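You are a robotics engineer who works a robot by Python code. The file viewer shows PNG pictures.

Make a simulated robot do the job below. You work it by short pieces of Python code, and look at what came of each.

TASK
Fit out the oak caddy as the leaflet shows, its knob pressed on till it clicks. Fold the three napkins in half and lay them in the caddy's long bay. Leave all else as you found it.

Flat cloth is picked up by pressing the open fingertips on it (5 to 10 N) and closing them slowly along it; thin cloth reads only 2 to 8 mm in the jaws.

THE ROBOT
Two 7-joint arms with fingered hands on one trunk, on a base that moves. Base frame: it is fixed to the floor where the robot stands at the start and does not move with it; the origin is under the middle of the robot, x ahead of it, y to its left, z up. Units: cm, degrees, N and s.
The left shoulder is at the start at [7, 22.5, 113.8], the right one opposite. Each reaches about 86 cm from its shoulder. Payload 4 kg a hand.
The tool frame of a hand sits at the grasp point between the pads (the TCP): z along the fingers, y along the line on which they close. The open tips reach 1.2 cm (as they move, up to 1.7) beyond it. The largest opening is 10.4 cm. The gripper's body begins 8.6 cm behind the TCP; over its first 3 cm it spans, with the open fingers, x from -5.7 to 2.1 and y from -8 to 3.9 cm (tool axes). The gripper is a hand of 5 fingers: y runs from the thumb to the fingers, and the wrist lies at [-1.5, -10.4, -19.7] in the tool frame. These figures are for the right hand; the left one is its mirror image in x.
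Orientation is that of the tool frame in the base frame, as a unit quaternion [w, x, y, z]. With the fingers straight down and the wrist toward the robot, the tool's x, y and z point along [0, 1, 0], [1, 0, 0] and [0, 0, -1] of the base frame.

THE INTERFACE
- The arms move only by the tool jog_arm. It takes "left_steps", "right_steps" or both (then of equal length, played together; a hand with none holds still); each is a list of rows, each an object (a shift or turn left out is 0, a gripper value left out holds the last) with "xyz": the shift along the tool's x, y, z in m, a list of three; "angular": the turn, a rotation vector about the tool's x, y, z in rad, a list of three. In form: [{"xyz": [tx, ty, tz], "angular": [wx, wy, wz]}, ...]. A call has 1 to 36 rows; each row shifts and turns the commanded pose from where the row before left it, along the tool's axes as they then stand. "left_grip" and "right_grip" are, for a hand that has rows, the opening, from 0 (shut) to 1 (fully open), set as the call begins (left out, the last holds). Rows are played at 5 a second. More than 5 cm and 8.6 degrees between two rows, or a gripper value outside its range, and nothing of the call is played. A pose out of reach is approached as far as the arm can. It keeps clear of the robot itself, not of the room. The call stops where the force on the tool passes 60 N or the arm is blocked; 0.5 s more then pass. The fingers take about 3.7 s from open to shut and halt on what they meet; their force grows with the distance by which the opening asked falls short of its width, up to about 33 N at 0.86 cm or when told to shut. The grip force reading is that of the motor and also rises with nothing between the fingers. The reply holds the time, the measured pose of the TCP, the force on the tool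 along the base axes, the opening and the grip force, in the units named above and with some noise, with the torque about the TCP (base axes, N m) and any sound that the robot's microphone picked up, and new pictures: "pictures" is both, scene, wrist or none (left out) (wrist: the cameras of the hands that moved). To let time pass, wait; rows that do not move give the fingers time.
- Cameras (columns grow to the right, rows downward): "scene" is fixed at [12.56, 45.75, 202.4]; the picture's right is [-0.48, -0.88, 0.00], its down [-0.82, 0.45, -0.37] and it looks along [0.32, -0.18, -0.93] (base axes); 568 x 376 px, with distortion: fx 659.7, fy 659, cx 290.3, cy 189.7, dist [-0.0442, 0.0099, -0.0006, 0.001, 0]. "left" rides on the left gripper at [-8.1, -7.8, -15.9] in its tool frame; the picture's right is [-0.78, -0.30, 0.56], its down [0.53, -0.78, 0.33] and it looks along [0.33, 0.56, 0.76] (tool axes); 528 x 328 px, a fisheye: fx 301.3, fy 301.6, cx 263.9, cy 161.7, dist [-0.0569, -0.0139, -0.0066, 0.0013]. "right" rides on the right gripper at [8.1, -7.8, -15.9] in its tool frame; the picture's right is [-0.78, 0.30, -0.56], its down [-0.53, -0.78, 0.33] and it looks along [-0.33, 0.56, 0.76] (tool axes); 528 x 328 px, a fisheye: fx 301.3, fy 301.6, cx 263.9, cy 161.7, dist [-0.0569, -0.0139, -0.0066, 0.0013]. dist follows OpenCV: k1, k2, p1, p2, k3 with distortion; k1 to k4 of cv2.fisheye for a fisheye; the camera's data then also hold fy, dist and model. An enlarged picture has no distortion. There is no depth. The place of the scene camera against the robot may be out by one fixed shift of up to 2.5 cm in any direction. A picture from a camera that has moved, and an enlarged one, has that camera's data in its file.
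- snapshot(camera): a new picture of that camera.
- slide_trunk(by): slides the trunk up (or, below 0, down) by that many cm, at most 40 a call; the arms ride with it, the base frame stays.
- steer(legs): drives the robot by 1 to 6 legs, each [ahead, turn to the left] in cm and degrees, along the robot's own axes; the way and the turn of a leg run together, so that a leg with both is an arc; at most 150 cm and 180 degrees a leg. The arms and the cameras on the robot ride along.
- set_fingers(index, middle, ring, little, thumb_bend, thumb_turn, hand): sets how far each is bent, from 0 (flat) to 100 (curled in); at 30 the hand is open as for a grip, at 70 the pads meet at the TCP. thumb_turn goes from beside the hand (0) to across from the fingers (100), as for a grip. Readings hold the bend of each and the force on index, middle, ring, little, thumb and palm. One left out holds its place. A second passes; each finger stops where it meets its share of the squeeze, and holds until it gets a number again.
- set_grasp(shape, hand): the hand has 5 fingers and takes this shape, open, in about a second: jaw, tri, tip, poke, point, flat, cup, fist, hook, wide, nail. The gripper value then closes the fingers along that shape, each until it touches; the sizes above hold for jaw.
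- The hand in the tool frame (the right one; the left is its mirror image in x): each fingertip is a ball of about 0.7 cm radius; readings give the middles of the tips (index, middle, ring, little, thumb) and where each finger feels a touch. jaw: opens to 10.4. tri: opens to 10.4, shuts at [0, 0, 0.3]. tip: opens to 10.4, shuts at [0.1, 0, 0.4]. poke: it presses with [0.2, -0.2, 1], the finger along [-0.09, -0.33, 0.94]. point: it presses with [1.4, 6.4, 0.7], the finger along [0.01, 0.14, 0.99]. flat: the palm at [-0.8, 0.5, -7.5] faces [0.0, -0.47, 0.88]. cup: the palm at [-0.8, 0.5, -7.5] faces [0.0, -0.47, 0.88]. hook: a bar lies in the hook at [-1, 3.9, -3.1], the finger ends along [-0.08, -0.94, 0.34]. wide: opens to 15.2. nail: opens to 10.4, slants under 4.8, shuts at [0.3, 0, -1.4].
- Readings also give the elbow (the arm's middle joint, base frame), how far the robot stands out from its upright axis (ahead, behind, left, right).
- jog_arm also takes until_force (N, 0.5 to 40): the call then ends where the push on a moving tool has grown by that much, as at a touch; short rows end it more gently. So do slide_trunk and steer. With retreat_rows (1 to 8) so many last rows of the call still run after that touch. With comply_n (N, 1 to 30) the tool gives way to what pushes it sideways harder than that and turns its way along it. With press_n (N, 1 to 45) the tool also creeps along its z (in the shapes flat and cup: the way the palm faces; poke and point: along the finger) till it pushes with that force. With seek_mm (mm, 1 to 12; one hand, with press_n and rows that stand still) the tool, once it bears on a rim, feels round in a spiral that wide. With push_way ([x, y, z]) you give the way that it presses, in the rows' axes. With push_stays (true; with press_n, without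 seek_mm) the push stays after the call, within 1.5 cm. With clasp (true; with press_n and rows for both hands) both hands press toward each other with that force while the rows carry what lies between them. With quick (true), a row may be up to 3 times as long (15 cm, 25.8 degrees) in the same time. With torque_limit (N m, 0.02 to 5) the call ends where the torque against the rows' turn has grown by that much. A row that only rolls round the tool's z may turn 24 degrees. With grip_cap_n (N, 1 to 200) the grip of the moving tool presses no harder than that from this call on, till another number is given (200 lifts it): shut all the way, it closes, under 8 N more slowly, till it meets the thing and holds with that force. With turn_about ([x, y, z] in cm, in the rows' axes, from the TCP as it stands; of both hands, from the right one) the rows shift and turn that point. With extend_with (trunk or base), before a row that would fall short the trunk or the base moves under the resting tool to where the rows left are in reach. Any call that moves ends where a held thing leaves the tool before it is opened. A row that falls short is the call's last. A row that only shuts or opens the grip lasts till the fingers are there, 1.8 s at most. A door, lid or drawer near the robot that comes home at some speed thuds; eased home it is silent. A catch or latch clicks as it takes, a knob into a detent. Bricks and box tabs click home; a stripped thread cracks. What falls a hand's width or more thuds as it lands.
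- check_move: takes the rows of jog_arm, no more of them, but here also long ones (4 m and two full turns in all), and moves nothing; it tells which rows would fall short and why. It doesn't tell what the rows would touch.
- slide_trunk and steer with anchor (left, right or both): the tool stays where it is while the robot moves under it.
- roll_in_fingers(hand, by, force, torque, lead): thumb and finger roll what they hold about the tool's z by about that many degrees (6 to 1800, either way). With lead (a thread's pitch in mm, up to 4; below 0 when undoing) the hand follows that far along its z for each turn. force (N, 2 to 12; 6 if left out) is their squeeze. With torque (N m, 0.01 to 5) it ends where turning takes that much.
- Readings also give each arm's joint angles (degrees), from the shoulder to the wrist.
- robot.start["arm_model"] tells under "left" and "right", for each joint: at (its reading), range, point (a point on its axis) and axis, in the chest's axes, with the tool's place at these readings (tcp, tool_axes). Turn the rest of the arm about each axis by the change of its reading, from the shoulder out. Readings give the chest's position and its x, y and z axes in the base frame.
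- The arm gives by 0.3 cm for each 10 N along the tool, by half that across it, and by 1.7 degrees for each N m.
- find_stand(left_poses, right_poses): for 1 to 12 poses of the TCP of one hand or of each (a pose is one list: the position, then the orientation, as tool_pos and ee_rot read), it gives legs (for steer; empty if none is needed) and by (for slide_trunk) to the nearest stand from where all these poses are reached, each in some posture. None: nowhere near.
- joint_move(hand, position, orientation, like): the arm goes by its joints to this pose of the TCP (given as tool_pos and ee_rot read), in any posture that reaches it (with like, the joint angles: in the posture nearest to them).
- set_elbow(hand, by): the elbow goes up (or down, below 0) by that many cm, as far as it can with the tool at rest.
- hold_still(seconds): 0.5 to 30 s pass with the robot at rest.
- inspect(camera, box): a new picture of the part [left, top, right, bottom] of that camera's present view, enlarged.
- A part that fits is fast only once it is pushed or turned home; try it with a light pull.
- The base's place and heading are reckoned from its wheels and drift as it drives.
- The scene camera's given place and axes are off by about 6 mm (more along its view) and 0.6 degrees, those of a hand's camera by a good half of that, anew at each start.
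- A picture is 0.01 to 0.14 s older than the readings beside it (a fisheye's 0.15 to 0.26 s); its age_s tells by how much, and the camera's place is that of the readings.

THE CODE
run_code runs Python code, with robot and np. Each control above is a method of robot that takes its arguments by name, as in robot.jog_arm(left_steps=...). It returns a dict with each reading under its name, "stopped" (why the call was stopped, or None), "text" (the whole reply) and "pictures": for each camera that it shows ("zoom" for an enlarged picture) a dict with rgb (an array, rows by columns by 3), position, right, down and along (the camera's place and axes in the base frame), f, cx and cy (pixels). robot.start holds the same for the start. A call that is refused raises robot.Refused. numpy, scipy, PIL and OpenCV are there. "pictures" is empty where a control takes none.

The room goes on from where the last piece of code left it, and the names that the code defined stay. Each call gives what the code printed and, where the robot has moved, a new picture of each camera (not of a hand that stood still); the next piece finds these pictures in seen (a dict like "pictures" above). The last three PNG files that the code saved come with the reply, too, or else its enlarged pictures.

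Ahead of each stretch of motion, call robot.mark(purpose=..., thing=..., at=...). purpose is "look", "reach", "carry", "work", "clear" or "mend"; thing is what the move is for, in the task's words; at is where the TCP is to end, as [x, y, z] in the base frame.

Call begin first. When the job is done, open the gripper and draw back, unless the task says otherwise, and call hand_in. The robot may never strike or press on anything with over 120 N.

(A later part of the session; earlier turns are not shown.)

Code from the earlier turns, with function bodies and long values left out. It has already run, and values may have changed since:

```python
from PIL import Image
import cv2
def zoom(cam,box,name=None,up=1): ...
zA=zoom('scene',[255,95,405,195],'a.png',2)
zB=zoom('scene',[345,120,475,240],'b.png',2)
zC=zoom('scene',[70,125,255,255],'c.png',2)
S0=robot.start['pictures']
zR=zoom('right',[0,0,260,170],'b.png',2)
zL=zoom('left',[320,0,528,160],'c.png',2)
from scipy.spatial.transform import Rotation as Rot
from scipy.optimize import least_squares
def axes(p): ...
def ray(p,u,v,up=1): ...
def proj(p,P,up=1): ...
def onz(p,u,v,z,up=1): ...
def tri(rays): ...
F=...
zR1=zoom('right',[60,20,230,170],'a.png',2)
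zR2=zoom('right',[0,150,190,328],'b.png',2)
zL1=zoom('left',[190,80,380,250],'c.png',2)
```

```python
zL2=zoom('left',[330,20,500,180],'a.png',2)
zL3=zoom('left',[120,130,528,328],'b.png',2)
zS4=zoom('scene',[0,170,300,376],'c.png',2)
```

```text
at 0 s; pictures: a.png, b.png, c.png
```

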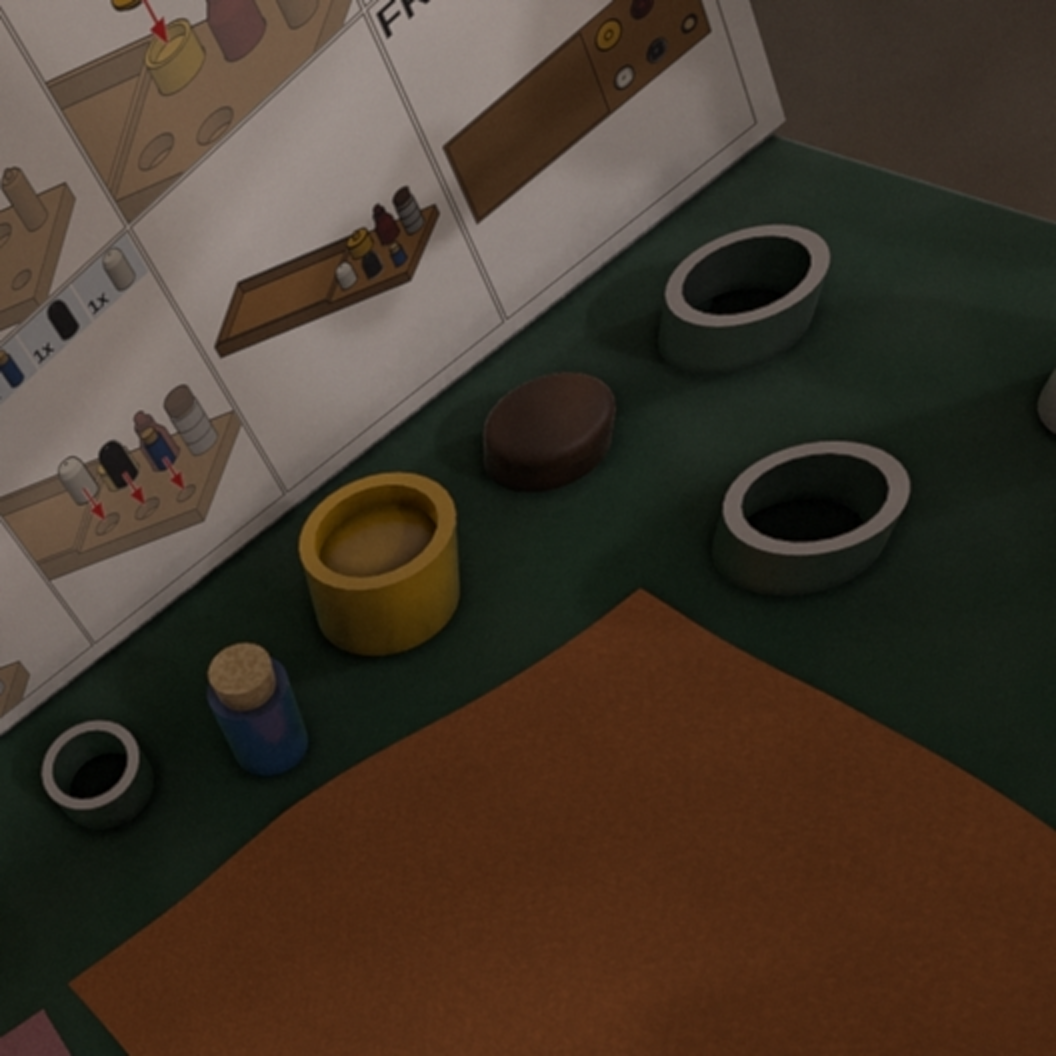

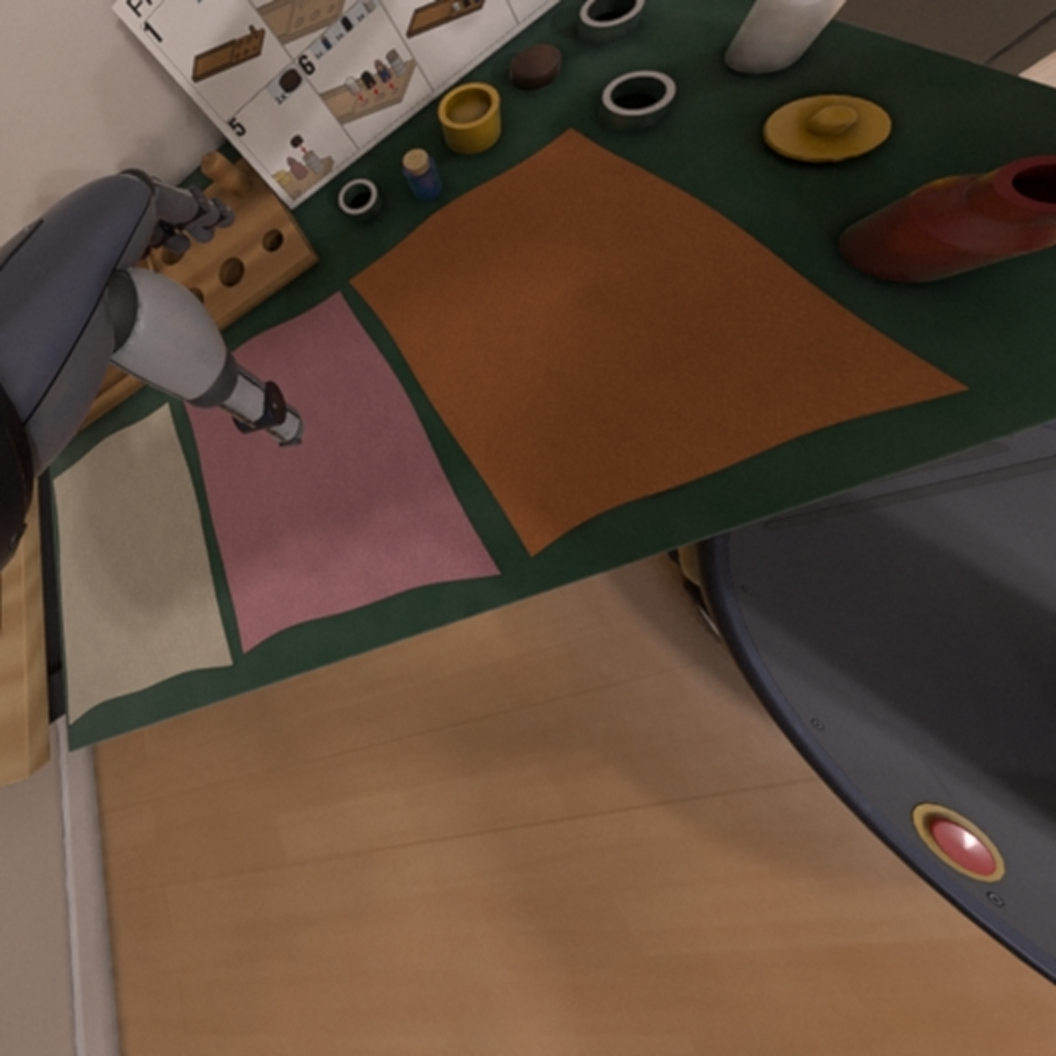

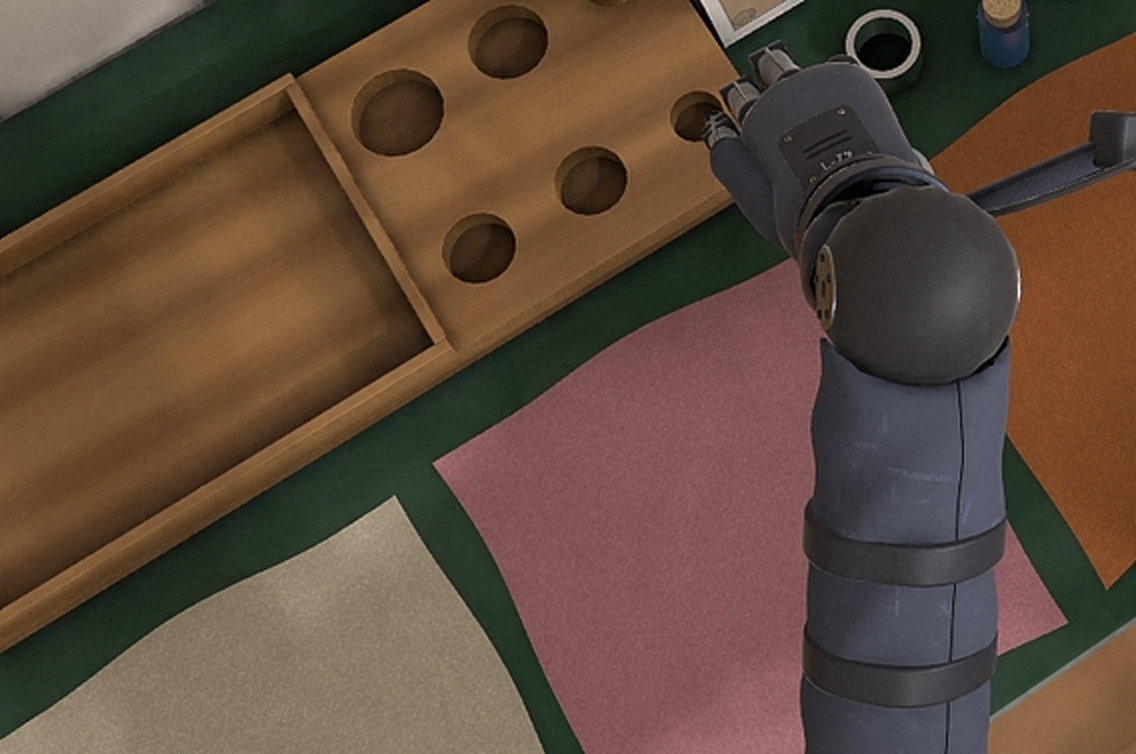

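```python
from scipy.ndimage import map_coordinates, gaussian_filter
def tag(p,cam,stand=0): p['cam']=cam; p['stand']=stand; return p
for p in (zA,zB,zC,zS4,S0['scene']): tag(p,'scene')
for p in (zR,zR1,zR2,S0['right']): tag(p,'right')
for p in (zL,zL1,zL2,zL3,S0['left']): tag(p,'left')
CAL={'scene':np.zeros(6),'left':np.zeros(6),'right':np.zeros(6)}
STAND={0:np.zeros(3)}   # dx,dy,dtheta(rad) about pivot
PIV={0:np.zeros(2)}
def cor(p,CALx=None,STx=None):
    CALx=CALx or CAL; STx=STx or STAND
    c=CALx[p['cam']]; A=axes(p)
    U,_,Vt=np.linalg.svd(A); A=U@Vt
    pos=np.array(p['position'],float)+A@c[:3]; A=A@Rot.from_rotvec(c[3:]).as_matrix()
    if p['cam']!='scene' and p['stand']!=0:
        s=STx[p['stand']]; Rz=Rot.from_rotvec([0,0,s[2]]).as_matrix(); pv=np.r_[PIV[p['stand']],0]
        pos=Rz@(pos-pv)+pv+np.r_[s[:2],0]; A=Rz@A
    q=dict(p); q['position']=pos; q['right'],q['down'],q['along']=A.T
    return q
def camray(p,u,v,up=1):
    q=dict(p); q['position']=np.zeros(3); q['right'],q['down'],q['along']=np.eye(3)
    return ray(q,u,v,up)[1]
PTS=[]  # (name,pic,dir_cam,sigma_rad)
def addpt(name,p,u,v,up=2,s=1.0):
    d=camray(p,u,v,up); d2=camray(p,u+1,v,up); d3=camray(p,u,v+1,up)
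    sig=s*max(np.linalg.norm(d2-d),np.linalg.norm(d3-d))*1.5+0.0002
    PTS.append((name,p,d,sig))
CIR=[]  # (name,pic,dirs,dirs_u,dirs_v,sigma_px)
TABLE=set()
def circ(c,r,n=90):
    a=np.linspace(0,2*np.pi,n,endpoint=False)
    return np.stack([c[0]+r*np.cos(a),c[1]+r*np.sin(a),np.full(n,c[2])],1)
addpt('whole',zA,1033,306);addpt('whole',zB,454,99);addpt('whole',zR1,779,782);addpt('whole',zL,741,727)
addpt('bhole',zB,754,484);addpt('bhole',zR2,684,299)
addpt('orFR',zA,580,525);addpt('orFR',zB,78,282);addpt('orFR',zR1,286,520);addpt('orFR',zL2,641,588)
addpt('orNR',S0['scene'],1010,655,2.5,1.5);addpt('orNR',zR2,188,383);addpt('orNR',zL3,969,388)
addpt('orNL',zS4,1107,589);addpt('orNL',zL3,533,557)
addpt('orFL',zL1,852,686);addpt('orFL',zL2,69,984)
addpt('pkFR',zL1,812,727);addpt('pkFR',zL2,44,1011)
addpt('pkNR',zS4,1068,623);addpt('pkNR',zL3,500,573)
addpt('pkFL',zS4,433,463)
addpt('pkNL',zL3,244,654)
addpt('bgFR',zS4,395,495);addpt('bgFR',zL3,168,403)
addpt('bgNR',zL3,233,664);addpt('bgNL',zL3,71,724);addpt('bgFL',zL3,53,477)
addpt('tabNR',zB,965,678,2,2);addpt('tabNR',zR2,684,510,2,2)
addpt('tabNL',zL3,70,751)
addpt('lfR',zR1,1029,562);addpt('lfR',zL2,786,120)
addpt('lfL',zC,762,335);addpt('lfL',zL1,620,396);addpt('lfL',zR,275,421)
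addpt('lfg3',zA,481,89);addpt('lfg3',zR1,734,330);addpt('lfg3',zL2,505,320)
addpt('lfg2',zA,186,264);addpt('lfg2',zR1,376,83);addpt('lfg2',zL2,285,493)
addpt('lfg1',zC,1013,167);addpt('lfg1',zL1,891,156);addpt('lfg1',zR,534,582)
addpt('lfTL',S0['scene'],334,158,2.5,2);addpt('lfTL',zL3,111,4,2,4)
addpt('cadNRb',zL1,733,600);addpt('cadNRb',zR,77,454,2,2)
addpt('cadNRt',zL1,697,571,2,2)
TABLE|={'orFR','orNR','orNL','orFL','pkFR','pkNR','pkFL','pkNL','bgFR','bgNR','bgNL','bgFL','tabNR','tabNL','cadNRb'}
PTS=[x for x in PTS if x[0]!='cadNRt']
P3={}; C3={}; ZT=[75.0]; EXTRA=[]
def bundle(verbose=True):
    names=sorted({x[0] for x in PTS}); cn=sorted({x[0] for x in CIR}); sts=[s for s in STAND if s!=0]
    for n in names:
        if n not in P3:
            rs=[]
            for x in PTS:
                if x[0]==n:
                    q=cor(x[1]); rs.append((q['position'],axes(q)@x[2]))
            if n in TABLE: o,d=rs[0]; P3[n]=o+d*(ZT[0]-o[2])/d[2]
            else: P3[n]=tri(rs)[0]
    x0=np.concatenate([CAL['scene'],CAL['left'],CAL['right'],ZT]+[STAND[s] for s in sts]+[P3[n] for n in names]+[C3[n] for n in cn])
    def unpack(x):
        C={'scene':x[:6],'left':x[6:12],'right':x[12:18]}; zt=x[18]; i=19; S={0:np.zeros(3)}
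        for s in sts: S[s]=x[i:i+3]; i+=3
        P={}
        for n in names: P[n]=x[i:i+3]; i+=3
        Cc={}
        for n in cn: Cc[n]=x[i:i+4]; i+=4
        return C,zt,S,P,Cc
    def res(x,det=False):
        C,zt,S,P,Cc=unpack(x); out=[]; D=[]
        out.append(C['scene'][:3]/1.5); out.append(C['scene'][3:]/np.radians(0.4))
        for k in('left','right'): out.append(C[k][:3]/0.22); out.append(C[k][3:]/np.radians(0.25))
        for s in sts: out.append(S[s]/np.array([2,2,0.03]))
        cache={}
        def g(p):
            if id(p) not in cache: q=cor(p,C,S); cache[id(p)]=(q['position'],axes(q))
            return cache[id(p)]
        for n,p,d,sig in PTS:
            o,A=g(p); v=A.T@(P[n]-o); v/=np.linalg.norm(v); e=(v-d)/sig; out.append(e); D.append((n,p['cam'],np.linalg.norm(e)))
        for n in names:
            if n in TABLE: out.append([(P[n][2]-zt-(0.1 if n[:2] in('or','pk','bg') else 0))/0.08])
        for n,p,d0,du,dv,sig in CIR:
            o,A=g(p); c=Cc[n]
            def rho(d):
                w=d@A.T; X=o+w*((c[2]-o[2])/w[:,2])[:,None]; return np.hypot(X[:,0]-c[0],X[:,1]-c[1])
            r0=rho(d0); gr=np.hypot(rho(du)-r0,rho(dv)-r0); e=(r0-c[3])/gr
            out.append(e/sig*np.sqrt(6/len(e))); D.append((n,p['cam'],np.sqrt(np.mean(e**2))))
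        for f in EXTRA: out.append(np.atleast_1d(f(zt,P,Cc,S)))
        if det: return D
        return np.concatenate(out)
    s=least_squares(res,x0,loss='soft_l1',f_scale=2,x_scale='jac')
    C,zt,S,P,Cc=unpack(s.x); CAL.update(C); ZT[0]=zt; STAND.update(S); P3.update(P); C3.update(Cc)
    if verbose:
        for k in CAL: print(k,CAL[k][:3],np.degrees(CAL[k][3:]))
        print('zt',zt,'cost',s.cost,{k:(v[:2],np.degrees(v[2])) for k,v in STAND.items() if k})
        print('bad',[(a,b,round(c,1)) for a,b,c in res(s.x,True) if c>1.5])
    return s
s=bundle()
for n in P3: print(n,P3[n])
```

```text
scene [-1.31  0.35  0.6 ] [-0.15 -0.04  0.08]
left [-0.08 -0.09 -0.63] [ 0.03 -0.01 -0.05]
right [-0.26 -0.01  0.36] [-0.13  0.03 -0.04]
zt 75.12267034519773 cost 9.782553368545031 {}
bad []
bgFL [51.26 91.08 75.22]
bgFR [52.79 66.33 75.22]
bgNL [25.82 88.94 75.22]
bgNR [27.89 64.47 75.22]
bhole [39.14 -0.32 81.99]
cadNRb [59.41 39.49 75.11]
lfL [67.39 39.66 75.6 ]
lfR [70.84 -1.89 75.74]
lfTL [ 82.32  40.9  101.59]
lfg1 [68.72 28.86 76.2 ]
lfg2 [69.59 18.87 76.2 ]
lfg3 [70.41  8.85 76.25]
orFL [55.22 37.6  75.22]
orFR [57.59 12.89 75.26]
orNL [30.16 35.42 75.22]
orNR [32.53 10.76 75.22]
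pkFL [53.39 63.88 75.22]
pkFR [54.74 39.11 75.22]
pkNL [28.39 62.95 75.22]
pkNR [29.66 38.08 75.21]
tabNL [23.79 89.43 75.12]
tabNR [31.8  -5.34 75.11]
whole [54.96  0.8  81.87]
at 0 s; pictures: none, as the robot has not moved
```

```python
def edges(p,c,r,w=3.0,n=72,arc=None,pol=0,minq=3.0,sm=0.7):
    q=cor(p); P=circ(c,r,n); uv=proj(q,P); uv2=proj(q,circ(c,r*1.02,n))
    t=np.roll(uv,-1,0)-np.roll(uv,1,0); nr=np.stack([t[:,1],-t[:,0]],1); nr/=np.linalg.norm(nr,axis=1)[:,None]
    nr*=np.sign(np.sum(nr*(uv2-uv),1))[:,None]
    im=gaussian_filter(p['rgb'].astype(float),(sm,sm,0)); H,W=im.shape[:2]
    ss=np.arange(-w-1,w+1.01,0.25); out=[]
    for i in range(n):
        a=360*i/n
        if arc is not None and not any((a-a0)%360<=(a1-a0)%360 for a0,a1 in arc): continue
        pts=uv[i]+ss[:,None]*nr[i]
        if pts.min()<1 or pts[:,0].max()>W-2 or pts[:,1].max()>H-2: continue
        v=np.stack([map_coordinates(im[...,k],[pts[:,1],pts[:,0]],order=1) for k in range(3)],1)
        g=(v[4:]-v[:-4]); m=np.linalg.norm(g,axis=1)
        if pol: m=m*(np.sign(g.sum(1))==pol)
        j=int(np.argmax(m))
        if m[j]<minq or j<2 or j>len(m)-3: continue
        lo=max(0,j-4); hi=min(len(m),j+5); ww=np.maximum(m[lo:hi]-0.6*m[j],0)
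        s0=np.sum(ww*ss[2:-2][lo:hi])/ww.sum()
        out.append(uv[i]+s0*nr[i])
    return np.array(out)
def rays_px(p,E):
    return (np.array([camray(p,u,v) for u,v in E]),np.array([camray(p,u+1,v) for u,v in E]),np.array([camray(p,u,v+1) for u,v in E]))
def fit1(p,E,z,c0,r0,fixr=False):
    q=cor(p); X=np.array([onz(q,u,v,z) for u,v in E])
    f=lambda x: np.hypot(X[:,0]-x[0],X[:,1]-x[1])-(r0 if fixr else x[2])
    s=least_squares(f,[c0[0],c0[1],r0],loss='cauchy',f_scale=0.02)
    return np.array([s.x[0],s.x[1],z]),s.x[2],f(s.x)
def findc(p,c,r,w=(6,3,2),**k):
    c=np.array(c,float)
    for ww in w:
        E=edges(p,c,r,ww,**k); c,r,e=fit1(p,E,c[2],c,r)
    q=cor(p); sc=np.linalg.norm(c-q['position'])/p['f']
    ok=np.abs(e)<max(0.8*sc,2.5*np.median(np.abs(e)))
    return c,r,E[ok]
DR={}
def addc(name,p,c,r,sig=0.35,**k):
    c,r,E=findc(p,c,r,**k)
    CIR.append((name,p)+rays_px(p,E)+(sig,)); DR.setdefault(id(p),[]).append(E)
    if name not in C3: C3[name]=np.r_[c,r]
    print(name,p['cam'],c,round(r,2),len(E))
def overlay(p,name,curves=(),up=2,pts=()):
    im=cv2.resize(p['rgb'],None,fx=up,fy=up,interpolation=cv2.INTER_CUBIC)
    im=np.clip((im/255.)**0.75*255,0,255).astype(np.uint8).copy()
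    q=cor(p)
    for P in curves:
        for u,v in proj(q,P,up):
            if abs(u)<1e4 and abs(v)<1e4: cv2.circle(im,(int(round(u)),int(round(v))),1,(0,255,255),-1)
    for E in pts:
        for u,v in (E+0.5)*up-0.5: cv2.circle(im,(int(round(u)),int(round(v))),1,(255,0,0),-1)
    if name: Image.fromarray(im).save(name)
    return im
def at(p,u,v,z,up=2): return onz(cor(p),u,v,z,up)
def t2(*obs): return tri([ray(cor(p),u,v,2) for p,u,v in obs])
print(t2((zA,716,152),(zR1,788,515),(zL2,748,275)))
print(t2((zA,734,466),(zR1,421,614),(zL2,816,498)))
print(t2((zC,1013,331),(zL1,887,345)))
print(t2((zA,303,395),(zL2,378,524)))
print(t2((zB,558,549),(zR2,432,198)))
print(t2((zA,133,566),(zL2,240,668)))
print(t2((zC,547,548),(zL1,379,650)))
print(t2((zC,532,131),(zL1,277,191)))
```

```text
(array([64.79,  4.41, 77.57]), [0.07, 0.03, 0.06])
(array([56.19,  8.94, 77.6 ]), [0.08, 0.06, 0.03])
(array([62.61, 31.89, 77.22]), [0.01, 0.01])
(array([62.51, 18.92, 80.8 ]), [0.09, 0.09])
(array([39.67,  7.04, 84.51]), [0.03, 0.03])
(array([59.99, 25.52, 81.66]), [0.01, 0.01])
(array([62.92, 49.73, 77.8 ]), [0.02, 0.02])
(array([73.37, 43.81, 86.02]), [0.04, 0.04])
at 0 s; pictures: none, as the robot has not moved
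```

```python
CIR.clear(); DR.clear(); C3.clear()
for p in (zA,zR1,zL2):
    addc('ringA',p,[64.79,4.41,77.57],2.02,pol=-1); addc('ringB',p,[56.19,8.94,77.6],2.02,pol=-1)
    addc('ringAi',p,[64.79,4.41,77.57],1.6,pol=1); addc('ringBi',p,[56.19,8.94,77.6],1.6,pol=1)
for p in (zC,zL1,zL2):
    addc('ringC',p,[62.61,31.89,77.3],2.02,pol=-1); addc('ringCi',p,[62.61,31.89,77.3],1.6,pol=1)
for p in (zA,zL2,zR1): addc('poti',p,[62.51,18.92,80.8],1.85,pol=1)
for p in (zB,zR2): addc('boti',p,[39.67,7.04,84.51],0.75,pol=1,w=(4,2,2))
for p in (zC,zL1): addc('wBlack',p,[62.92,49.73,77.8],1.95,pol=1)
c=at(zC,368,656,77.8); addc('wWhite',zC,c,1.95,pol=1)
c=at(zC,238,440,77.8); addc('wPot',zC,c,2.6,pol=1)
c=at(zC,415,327,77.8); addc('wBot',zC,c,2.25,pol=1)
c=at(zL1,544,522,77.8); addc('wBlue',zL1,c,1.45,pol=1); addc('wBlue',zC,c,1.45,pol=1,arc=[(10,200)])
for p,n in((zA,'a.png'),(zC,'b.png'),(zR1,'c.png')): overlay(p,n,pts=DR[id(p)])
```

```text
ringA scene [64.89  4.42 77.57] 2.09 72
ringB scene [56.27  8.94 77.6 ] 2.09 72
ringAi scene [64.89  4.41 77.57] 1.65 72
ringBi scene [56.27  8.93 77.6 ] 1.65 72
ringA right [64.84  4.37 77.57] 2.1 72
ringB right [56.23  8.89 77.6 ] 2.1 72
ringAi right [64.85  4.37 77.57] 1.64 72
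ringBi right [56.23  8.89 77.6 ] 1.64 72
ringA left [64.82  4.44 77.57] 2.09 72
ringB left [56.25  8.97 77.6 ] 2.09 72
ringAi left [64.83  4.43 77.57] 1.63 72
ringBi left [56.25  8.97 77.6 ] 1.63 72
ringC scene [62.59 31.9  77.3 ] 2.1 63
ringCi scene [62.59 31.9  77.3 ] 1.65 72
ringC left [62.67 31.92 77.3 ] 2.11 72
ringCi left [62.67 31.92 77.3 ] 1.65 72
ringC left [62.67 31.92 77.3 ] 2.12 72
ringCi left [62.68 31.91 77.3 ] 1.63 72
poti scene [62.51 19.02 80.8 ] 1.96 71
poti left [62.34 19.08 80.8 ] 1.92 72
poti right [62.38 18.88 80.8 ] 1.82 10
boti scene [39.69  7.05 84.51] 0.96 72
boti right [39.68  6.99 84.51] 0.95 72
wBlack scene [62.89 49.75 77.8 ] 2.0 72
wBlack left [63.01 49.76 77.8 ] 1.99 72
wWhite scene [62.27 56.7  77.8 ] 2.0 72
wPot scene [71.71 57.53 77.8 ] 2.59 72
wBot scene [72.64 50.41 77.8 ] 2.24 72
wBlue left [63.59 43.   77.8 ] 1.49 72
wBlue scene [63.49 42.99 77.8 ] 1.51 33
at 0 s; pictures: a.png, b.png, c.png
```

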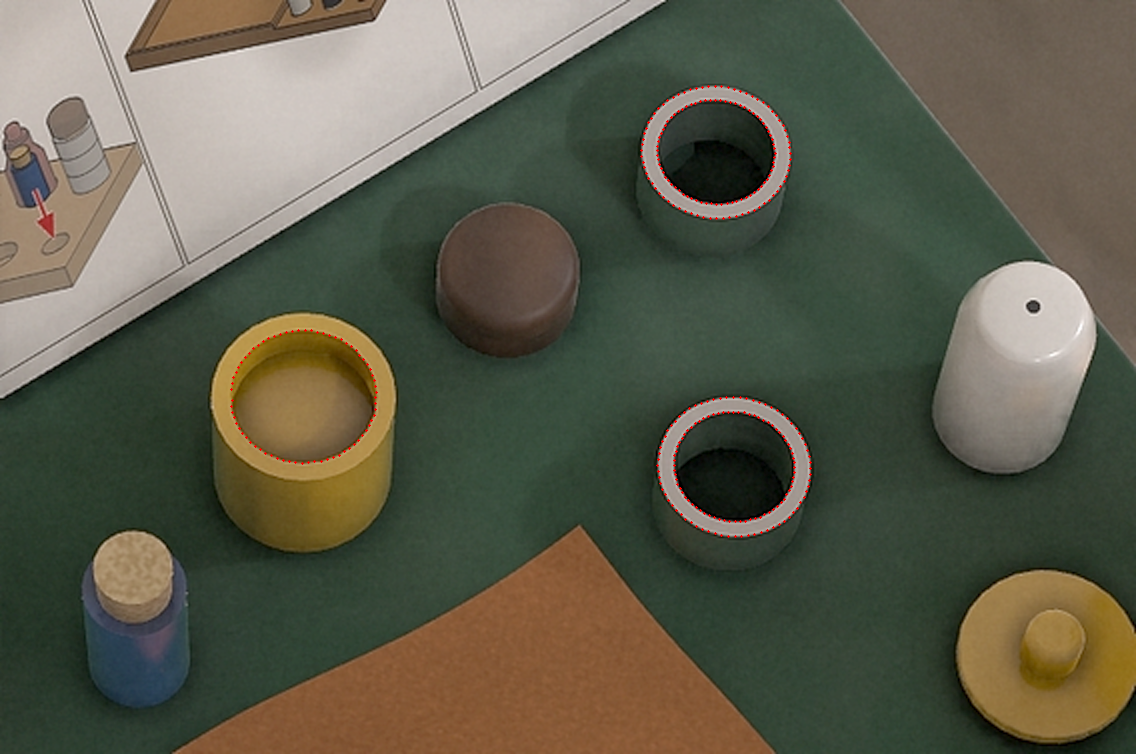

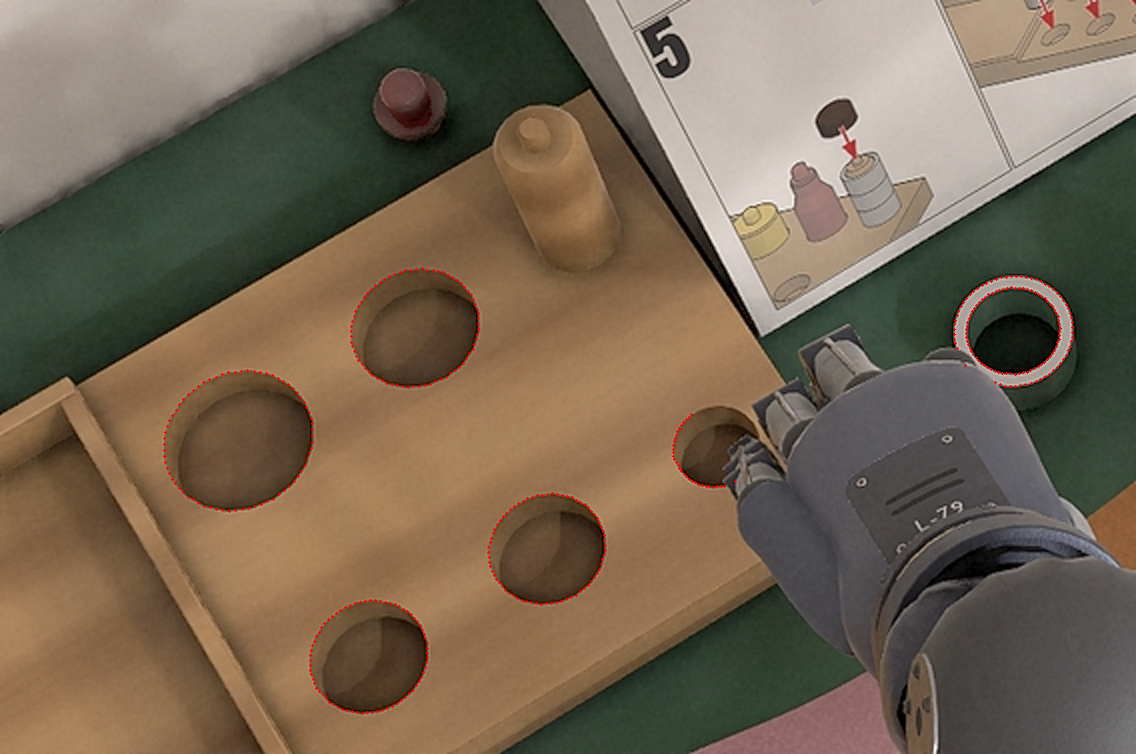

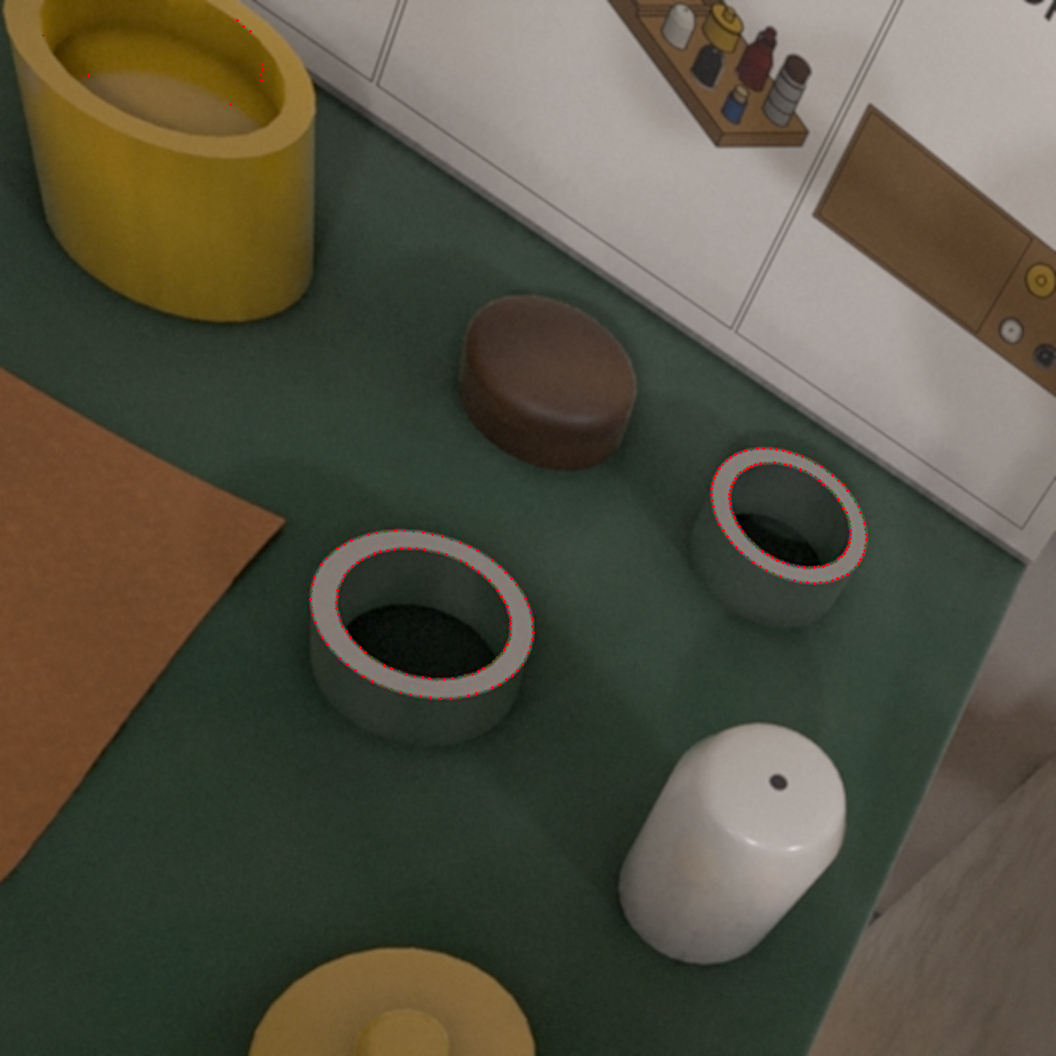

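```python
CIR[:]=[x for x in CIR if not(x[0]=='poti' and x[1]['cam']=='right')]
def ex(zt,P,C,S):
    o=[(C['ringA'][2]-C['ringB'][2])/0.01,(C['ringA'][2]-C['ringC'][2])/0.01]
    for n in('ringA','ringB','ringC'): o+=list((C[n][:3]-C[n+'i'][:3])/0.01)
    for n in('wWhite','wPot','wBot','wBlue'): o.append((C[n][2]-C['wBlack'][2])/0.01)
    return o
EXTRA[:]=[ex]
s=bundle()
for n in C3: print(n,C3[n])
for n in P3: print(n,P3[n])
```

```text
scene [-1.39  0.1   0.55] [-0.24 -0.01  0.21]
left [-0.05 -0.04 -0.72] [ 0.11 -0.1  -0.11]
right [-0.23 -0.06  0.39] [-0.14 -0.02 -0.01]
zt 75.17187902376224 cost 23.652699352103042 {}
bad []
ringA [64.89  4.38 77.58  2.1 ]
ringB [56.29  8.91 77.58  2.1 ]
ringAi [64.89  4.38 77.58  1.64]
ringBi [56.29  8.91 77.58  1.64]
ringC [62.55 31.91 77.58  2.1 ]
ringCi [62.56 31.91 77.58  1.64]
poti [62.83 18.83 80.12  1.97]
boti [39.73  7.03 84.43  0.95]
wBlack [62.97 49.74 77.93  1.99]
wWhite [62.37 56.69 77.93  2.  ]
wPot [71.79 57.49 77.93  2.59]
wBot [72.71 50.37 77.93  2.24]
wBlue [63.54 42.99 77.93  1.49]
bgFL [51.23 91.12 75.27]
bgFR [52.91 66.36 75.27]
bgNL [25.79 88.88 75.27]
bgNR [27.88 64.43 75.27]
bhole [39.17 -0.32 81.91]
cadNRb [59.43 39.49 75.15]
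lfL [67.43 39.66 75.65]
lfR [70.84 -1.87 75.82]
lfTL [ 82.35  40.84 101.73]
lfg1 [68.76 28.85 76.25]
lfg2 [69.6  18.85 76.26]
lfg3 [70.39  8.84 76.33]
orFL [55.23 37.6  75.27]
orFR [57.6  12.89 75.32]
orNL [30.19 35.44 75.27]
orNR [32.58 10.77 75.27]
pkFL [53.53 63.9  75.27]
pkFR [54.75 39.11 75.27]
pkNL [28.38 62.9  75.27]
pkNR [29.7  38.09 75.26]
tabNL [23.77 89.36 75.17]
tabNR [31.81 -5.3  75.16]
whole [54.95  0.82 81.97]
at 0 s; pictures: none, as the robot has not moved
```

```python
zStop=tag(zoom('scene',[120,128,180,176]),'scene')
zLid=tag(zoom('scene',[372,160,462,240]),'scene')
print(zStop['f'])
Image.fromarray(overlay(zStop,None)).save('a.png')
zR3=tag(zoom('right',[55,150,135,230]),'right')
Image.fromarray(overlay(zR3,None)).save('b.png')
zL4=tag(zoom('left',[218,78,288,148]),'left')
Image.fromarray(overlay(zL4,None)).save('c.png')
```

```text
5151.3
at 0 s; pictures: a.png, b.png, c.png
```

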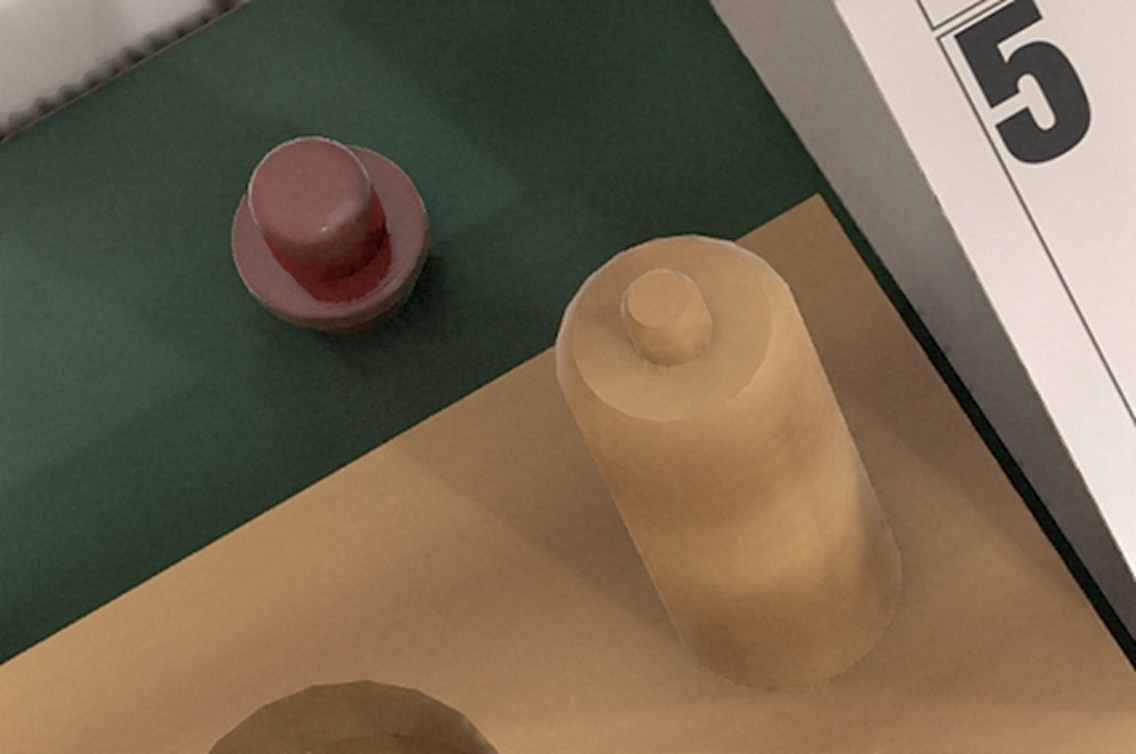

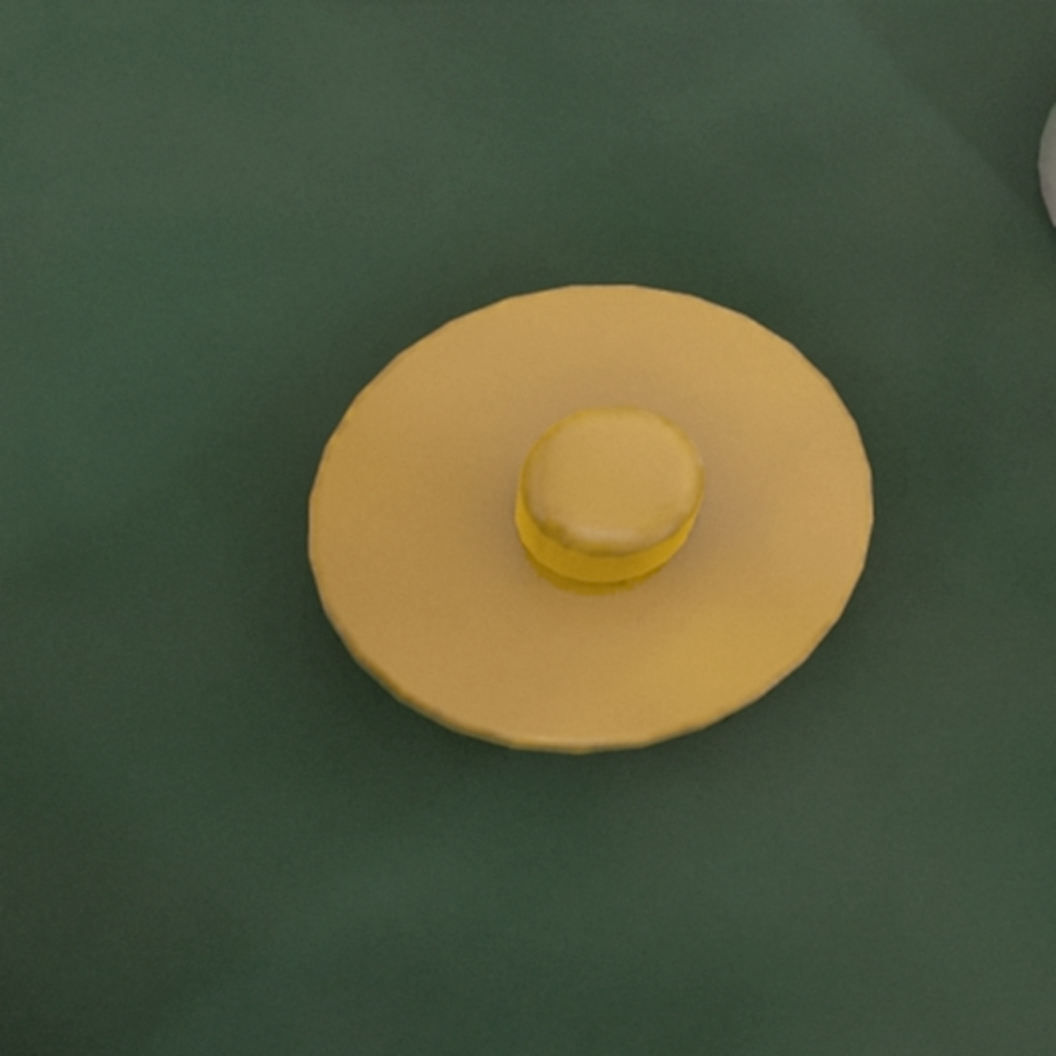

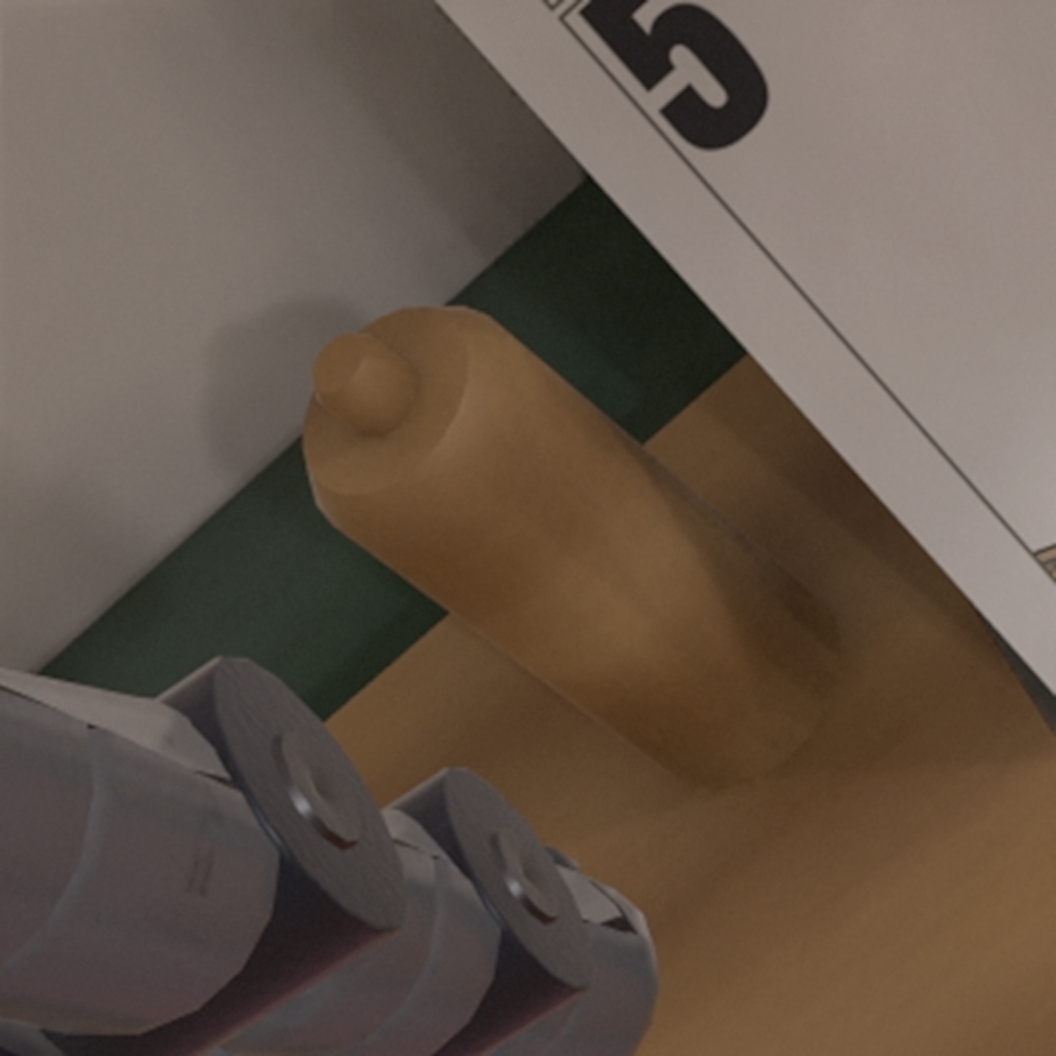

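```python
zt=ZT[0]
print('post top',t2((zStop,673,331),(zL4,387,400)))
print('peg top',t2((zStop,660,298),(zL4,341,366)))
print('lid knob',t2((zR3,613,478),(zB,473,375)),t2((zR3,591,515),(zB,467,386),(zL,760,914)))
print('knob',t2((zA,509,263),(zR1,548,355),(zL2,550,418)))
def rev(c,prof,n=40): return [circ([c[0],c[1],z],r,n) for r,z in prof]
print('stopper',at(zStop,331,234,zt+1.4),at(zStop,309,189,zt+3.0), at(zStop,309,189,zt+3.3))
OB={}
OB['post']=([73.45,43.7],[(1.5,77.93),(1.5,84.9),(1.2,85.5),(0.5,85.5),(0.42,86.3)])
OB['stop']=(at(zStop,331,234,zt+1.4)[:2],[(0.8,zt),(1.3,zt+1.0),(1.3,zt+1.4),(0.8,zt+1.4),(0.8,zt+2.8)])
OB['pot']=(C3['poti'][:2],[(2.45,zt),(2.45,80.12),(1.97,80.12)])
OB['bot']=(C3['boti'][:2],[(2.1,zt),(2.1,81.7),(1.35,83.2),(1.35,84.43)])
OB['white']=(P3['whole'][:2],[(1.85,zt),(1.85,81.0),(1.3,81.95)])
OB['black']=(P3['bhole'][:2],[(1.85,zt),(1.85,81.0),(1.3,81.95)])
OB['blue']=([60.1,25.45],[(1.35,zt),(1.35,80.2),(1.0,80.2),(1.0,81.4)])
OB['knob']=([64.6,11.7],[(1.95,zt),(1.95,zt+1.7),(1.6,zt+2.1)])
OB['lid']=([46.7,4.3],[(1.85,zt),(2.45,zt+0.6),(2.45,zt+1.0),(0.8,zt+1.0),(0.8,zt+2.5)])
def allc(): return [c for k,(xy,pr) in OB.items() for c in rev(xy,pr)]
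overlay(zStop,'a.png',allc()); overlay(zA,'b.png',allc()); overlay(zLid,'c.png',allc())
```

```text
post top (array([73.26, 43.79, 85.66]), [0.0, 0.0])
peg top (array([73.29, 43.79, 86.51]), [0.04, 0.04])
lid knob (array([47.77,  3.83, 77.42]), [0.03, 0.03]) (array([47.7 ,  3.88, 76.49]), [0.1, 0.06, 0.04])
knob (array([64.7 , 11.17, 77.23]), [0.1, 0.04, 0.1])
stopper [81.48 46.97 76.57] [81.36 46.96 78.17] [81.2  46.96 78.47]
at 0 s; pictures: a.png, b.png, c.png
```

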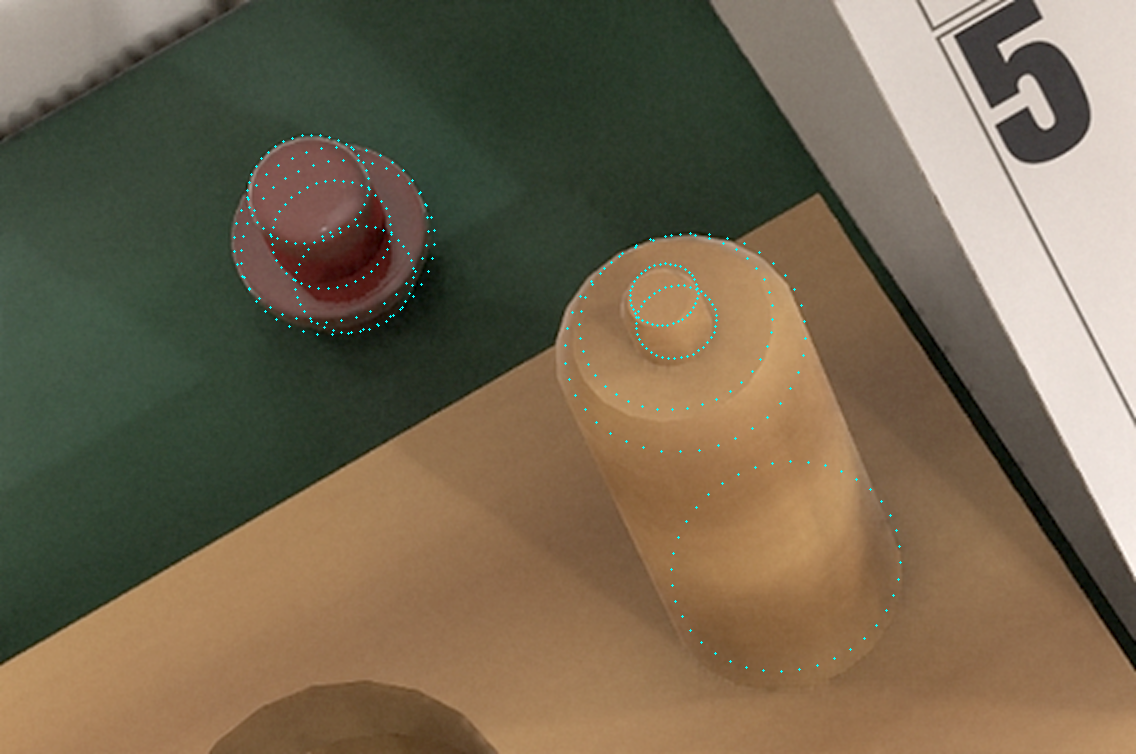

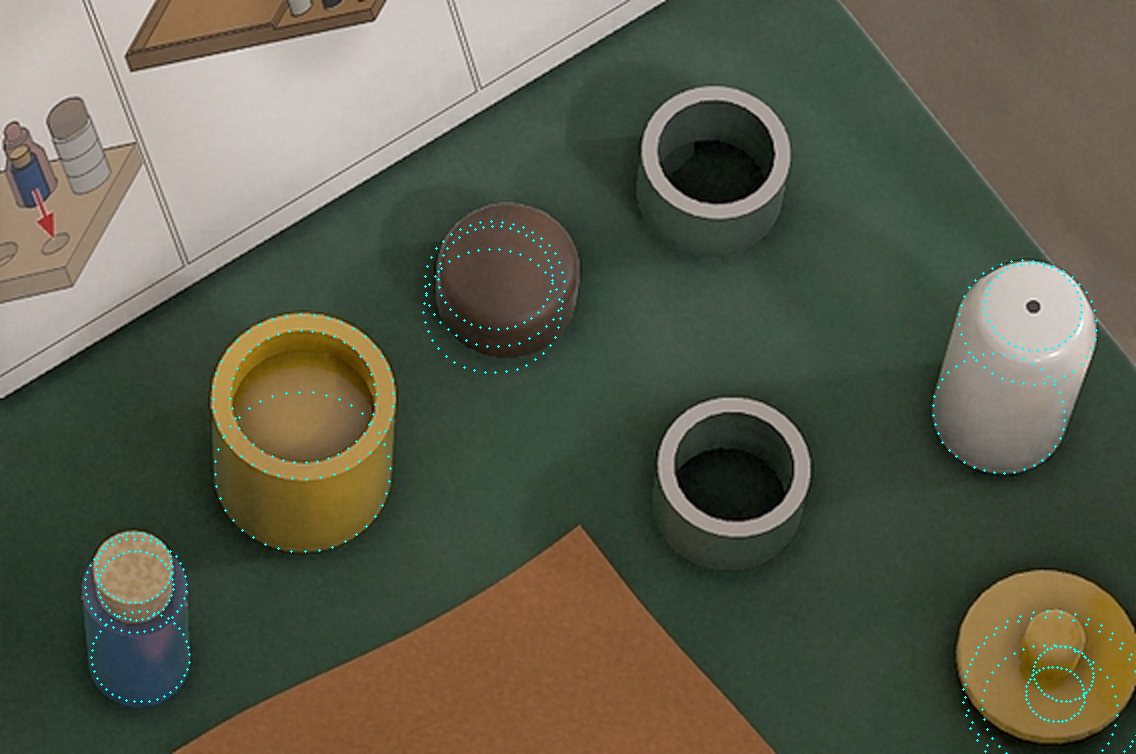

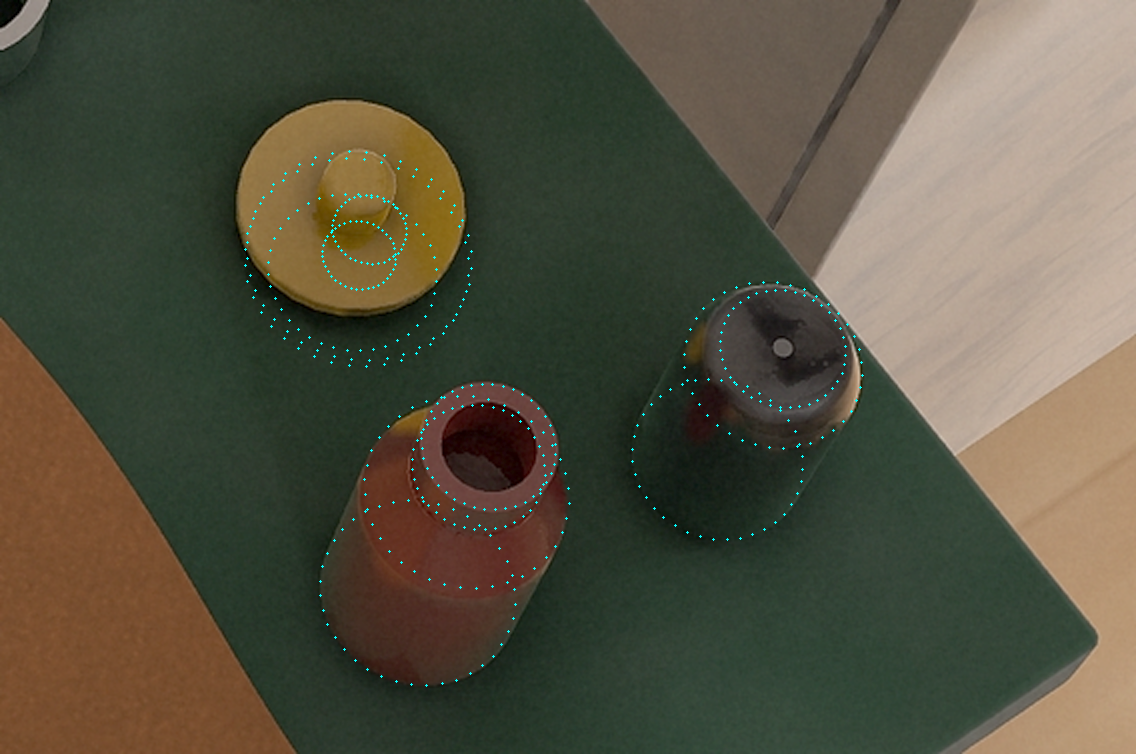

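```python
OB['post']=([73.27,43.79],[(1.5,77.93),(1.5,85.05),(1.2,85.66),(0.5,85.66),(0.42,86.5)])
OB['lid']=([47.75,3.85],[(1.85,zt),(2.45,zt+0.6),(2.45,zt+1.0),(0.8,zt+1.0),(0.8,zt+2.5)])
OB['knob']=([64.78,11.15],[(1.95,zt),(1.95,zt+1.7),(1.6,zt+2.1)])
sc=S0['scene']
print('back edge',at(zStop,0,140,zt),at(zStop,245,0,zt),at(zS4,0,122,zt))
print('leaflet back foot',at(zStop,711,0,zt),at(zStop,820,170,zt),at(sc,378,290,zt,2.5))
print('caddy back right',at(zStop,819,194,77.93),'divider',at(zS4,289,73,78.9),at(zS4,446,342,78.9),at(zS4,456,351,77.93))
print('bay inner', at(zS4,289,91,78.9),at(zS4,433,343,78.9),at(zS4,0,607,78.9),at(zS4,0,252,78.9))
print('leg foot',at(sc,975,770,0,2.5),at(sc,960,755,0,2.5))
print('cabinet', t2((zL,693,309),(zL,693,309))[0] if False else '')
print('book corner',tri([ray(cor(sc),1010,24,2.5),ray(cor(zL),693,309,2)]),tri([ray(cor(sc),1100,100,2.5),ray(cor(zL),948,312,2)]))
for z in (85,88,90,92): print(z,at(sc,925,0,z,2.5),at(sc,1110,205,z,2.5),at(zL,463,427,z),at(zL,1055,414,z), cor(S0['right'])['position'])
print('cab R cam',[at(S0['right'],330,37,z,1) for z in (85,88,90)])
print('column',[ (at(zR2,402,865,z),at(zR2,85,880,z),at(zR2,722,560,z)) for z in (25,35)])
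zX=tag(zoom('scene',[350,0,568,376]),'scene'); overlay(zX,'a.png')
```

```text
back edge [85.73 50.35 75.17] [86.07 46.56 75.17] [83.45 77.7  75.17]
leaflet back foot [82.98 40.97 75.17] [79.91 40.75 75.17] [86.54 41.28 75.17]
caddy back right [78.15 41.04 77.93] divider [76.41 61.75 78.9 ] [58.04 60.23 78.9 ] [57.67 60.07 77.93]
bay inner [75.41 62.15 78.9 ] [58.32 60.86 78.9 ] [56.2  85.73 78.9 ] [74.26 79.32 78.9 ]
leg foot [33.78  1.11  0.  ] [36.26  1.74  0.  ]
cabinet 
book corner (array([ 78.02, -15.88,  85.5 ]), [0.18, 0.18]) (array([ 69.52, -20.62,  81.65]), [0.05, 0.05])
85 [ 83.78 -11.17  85.  ] [ 59.14 -13.79  85.  ] [85.32 -8.64 85.  ] [ 58.5  -11.09  85.  ] [ 40.92   1.12 105.7 ]
88 [81.97 -9.68 88.  ] [ 57.97 -12.23  88.  ] [80.87 -4.86 88.  ] [56.63 -7.08 88.  ] [ 40.92   1.12 105.7 ]
90 [80.76 -8.68 90.  ] [ 57.18 -11.19  90.  ] [77.9  -2.35 90.  ] [55.39 -4.41 90.  ] [ 40.92   1.12 105.7 ]
92 [79.56 -7.69 92.  ] [ 56.4  -10.15  92.  ] [74.93  0.17 92.  ] [54.14 -1.73 92.  ] [ 40.92   1.12 105.7 ]
cab R cam [array([ 83.1 , -10.96,  85.  ]), array([76.99, -9.21, 88.  ]), array([72.91, -8.04, 90.  ])]
column [(array([-5.79, -8.9 , 25.  ]), array([-5.85,  9.06, 25.  ]), array([ 13.7 , -22.51,  25.  ])), (array([ 0.  , -7.66, 35.  ]), array([-0.06,  8.08, 35.  ]), array([ 17.07, -19.58,  35.  ]))]
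at 0 s; pictures: a.png
```

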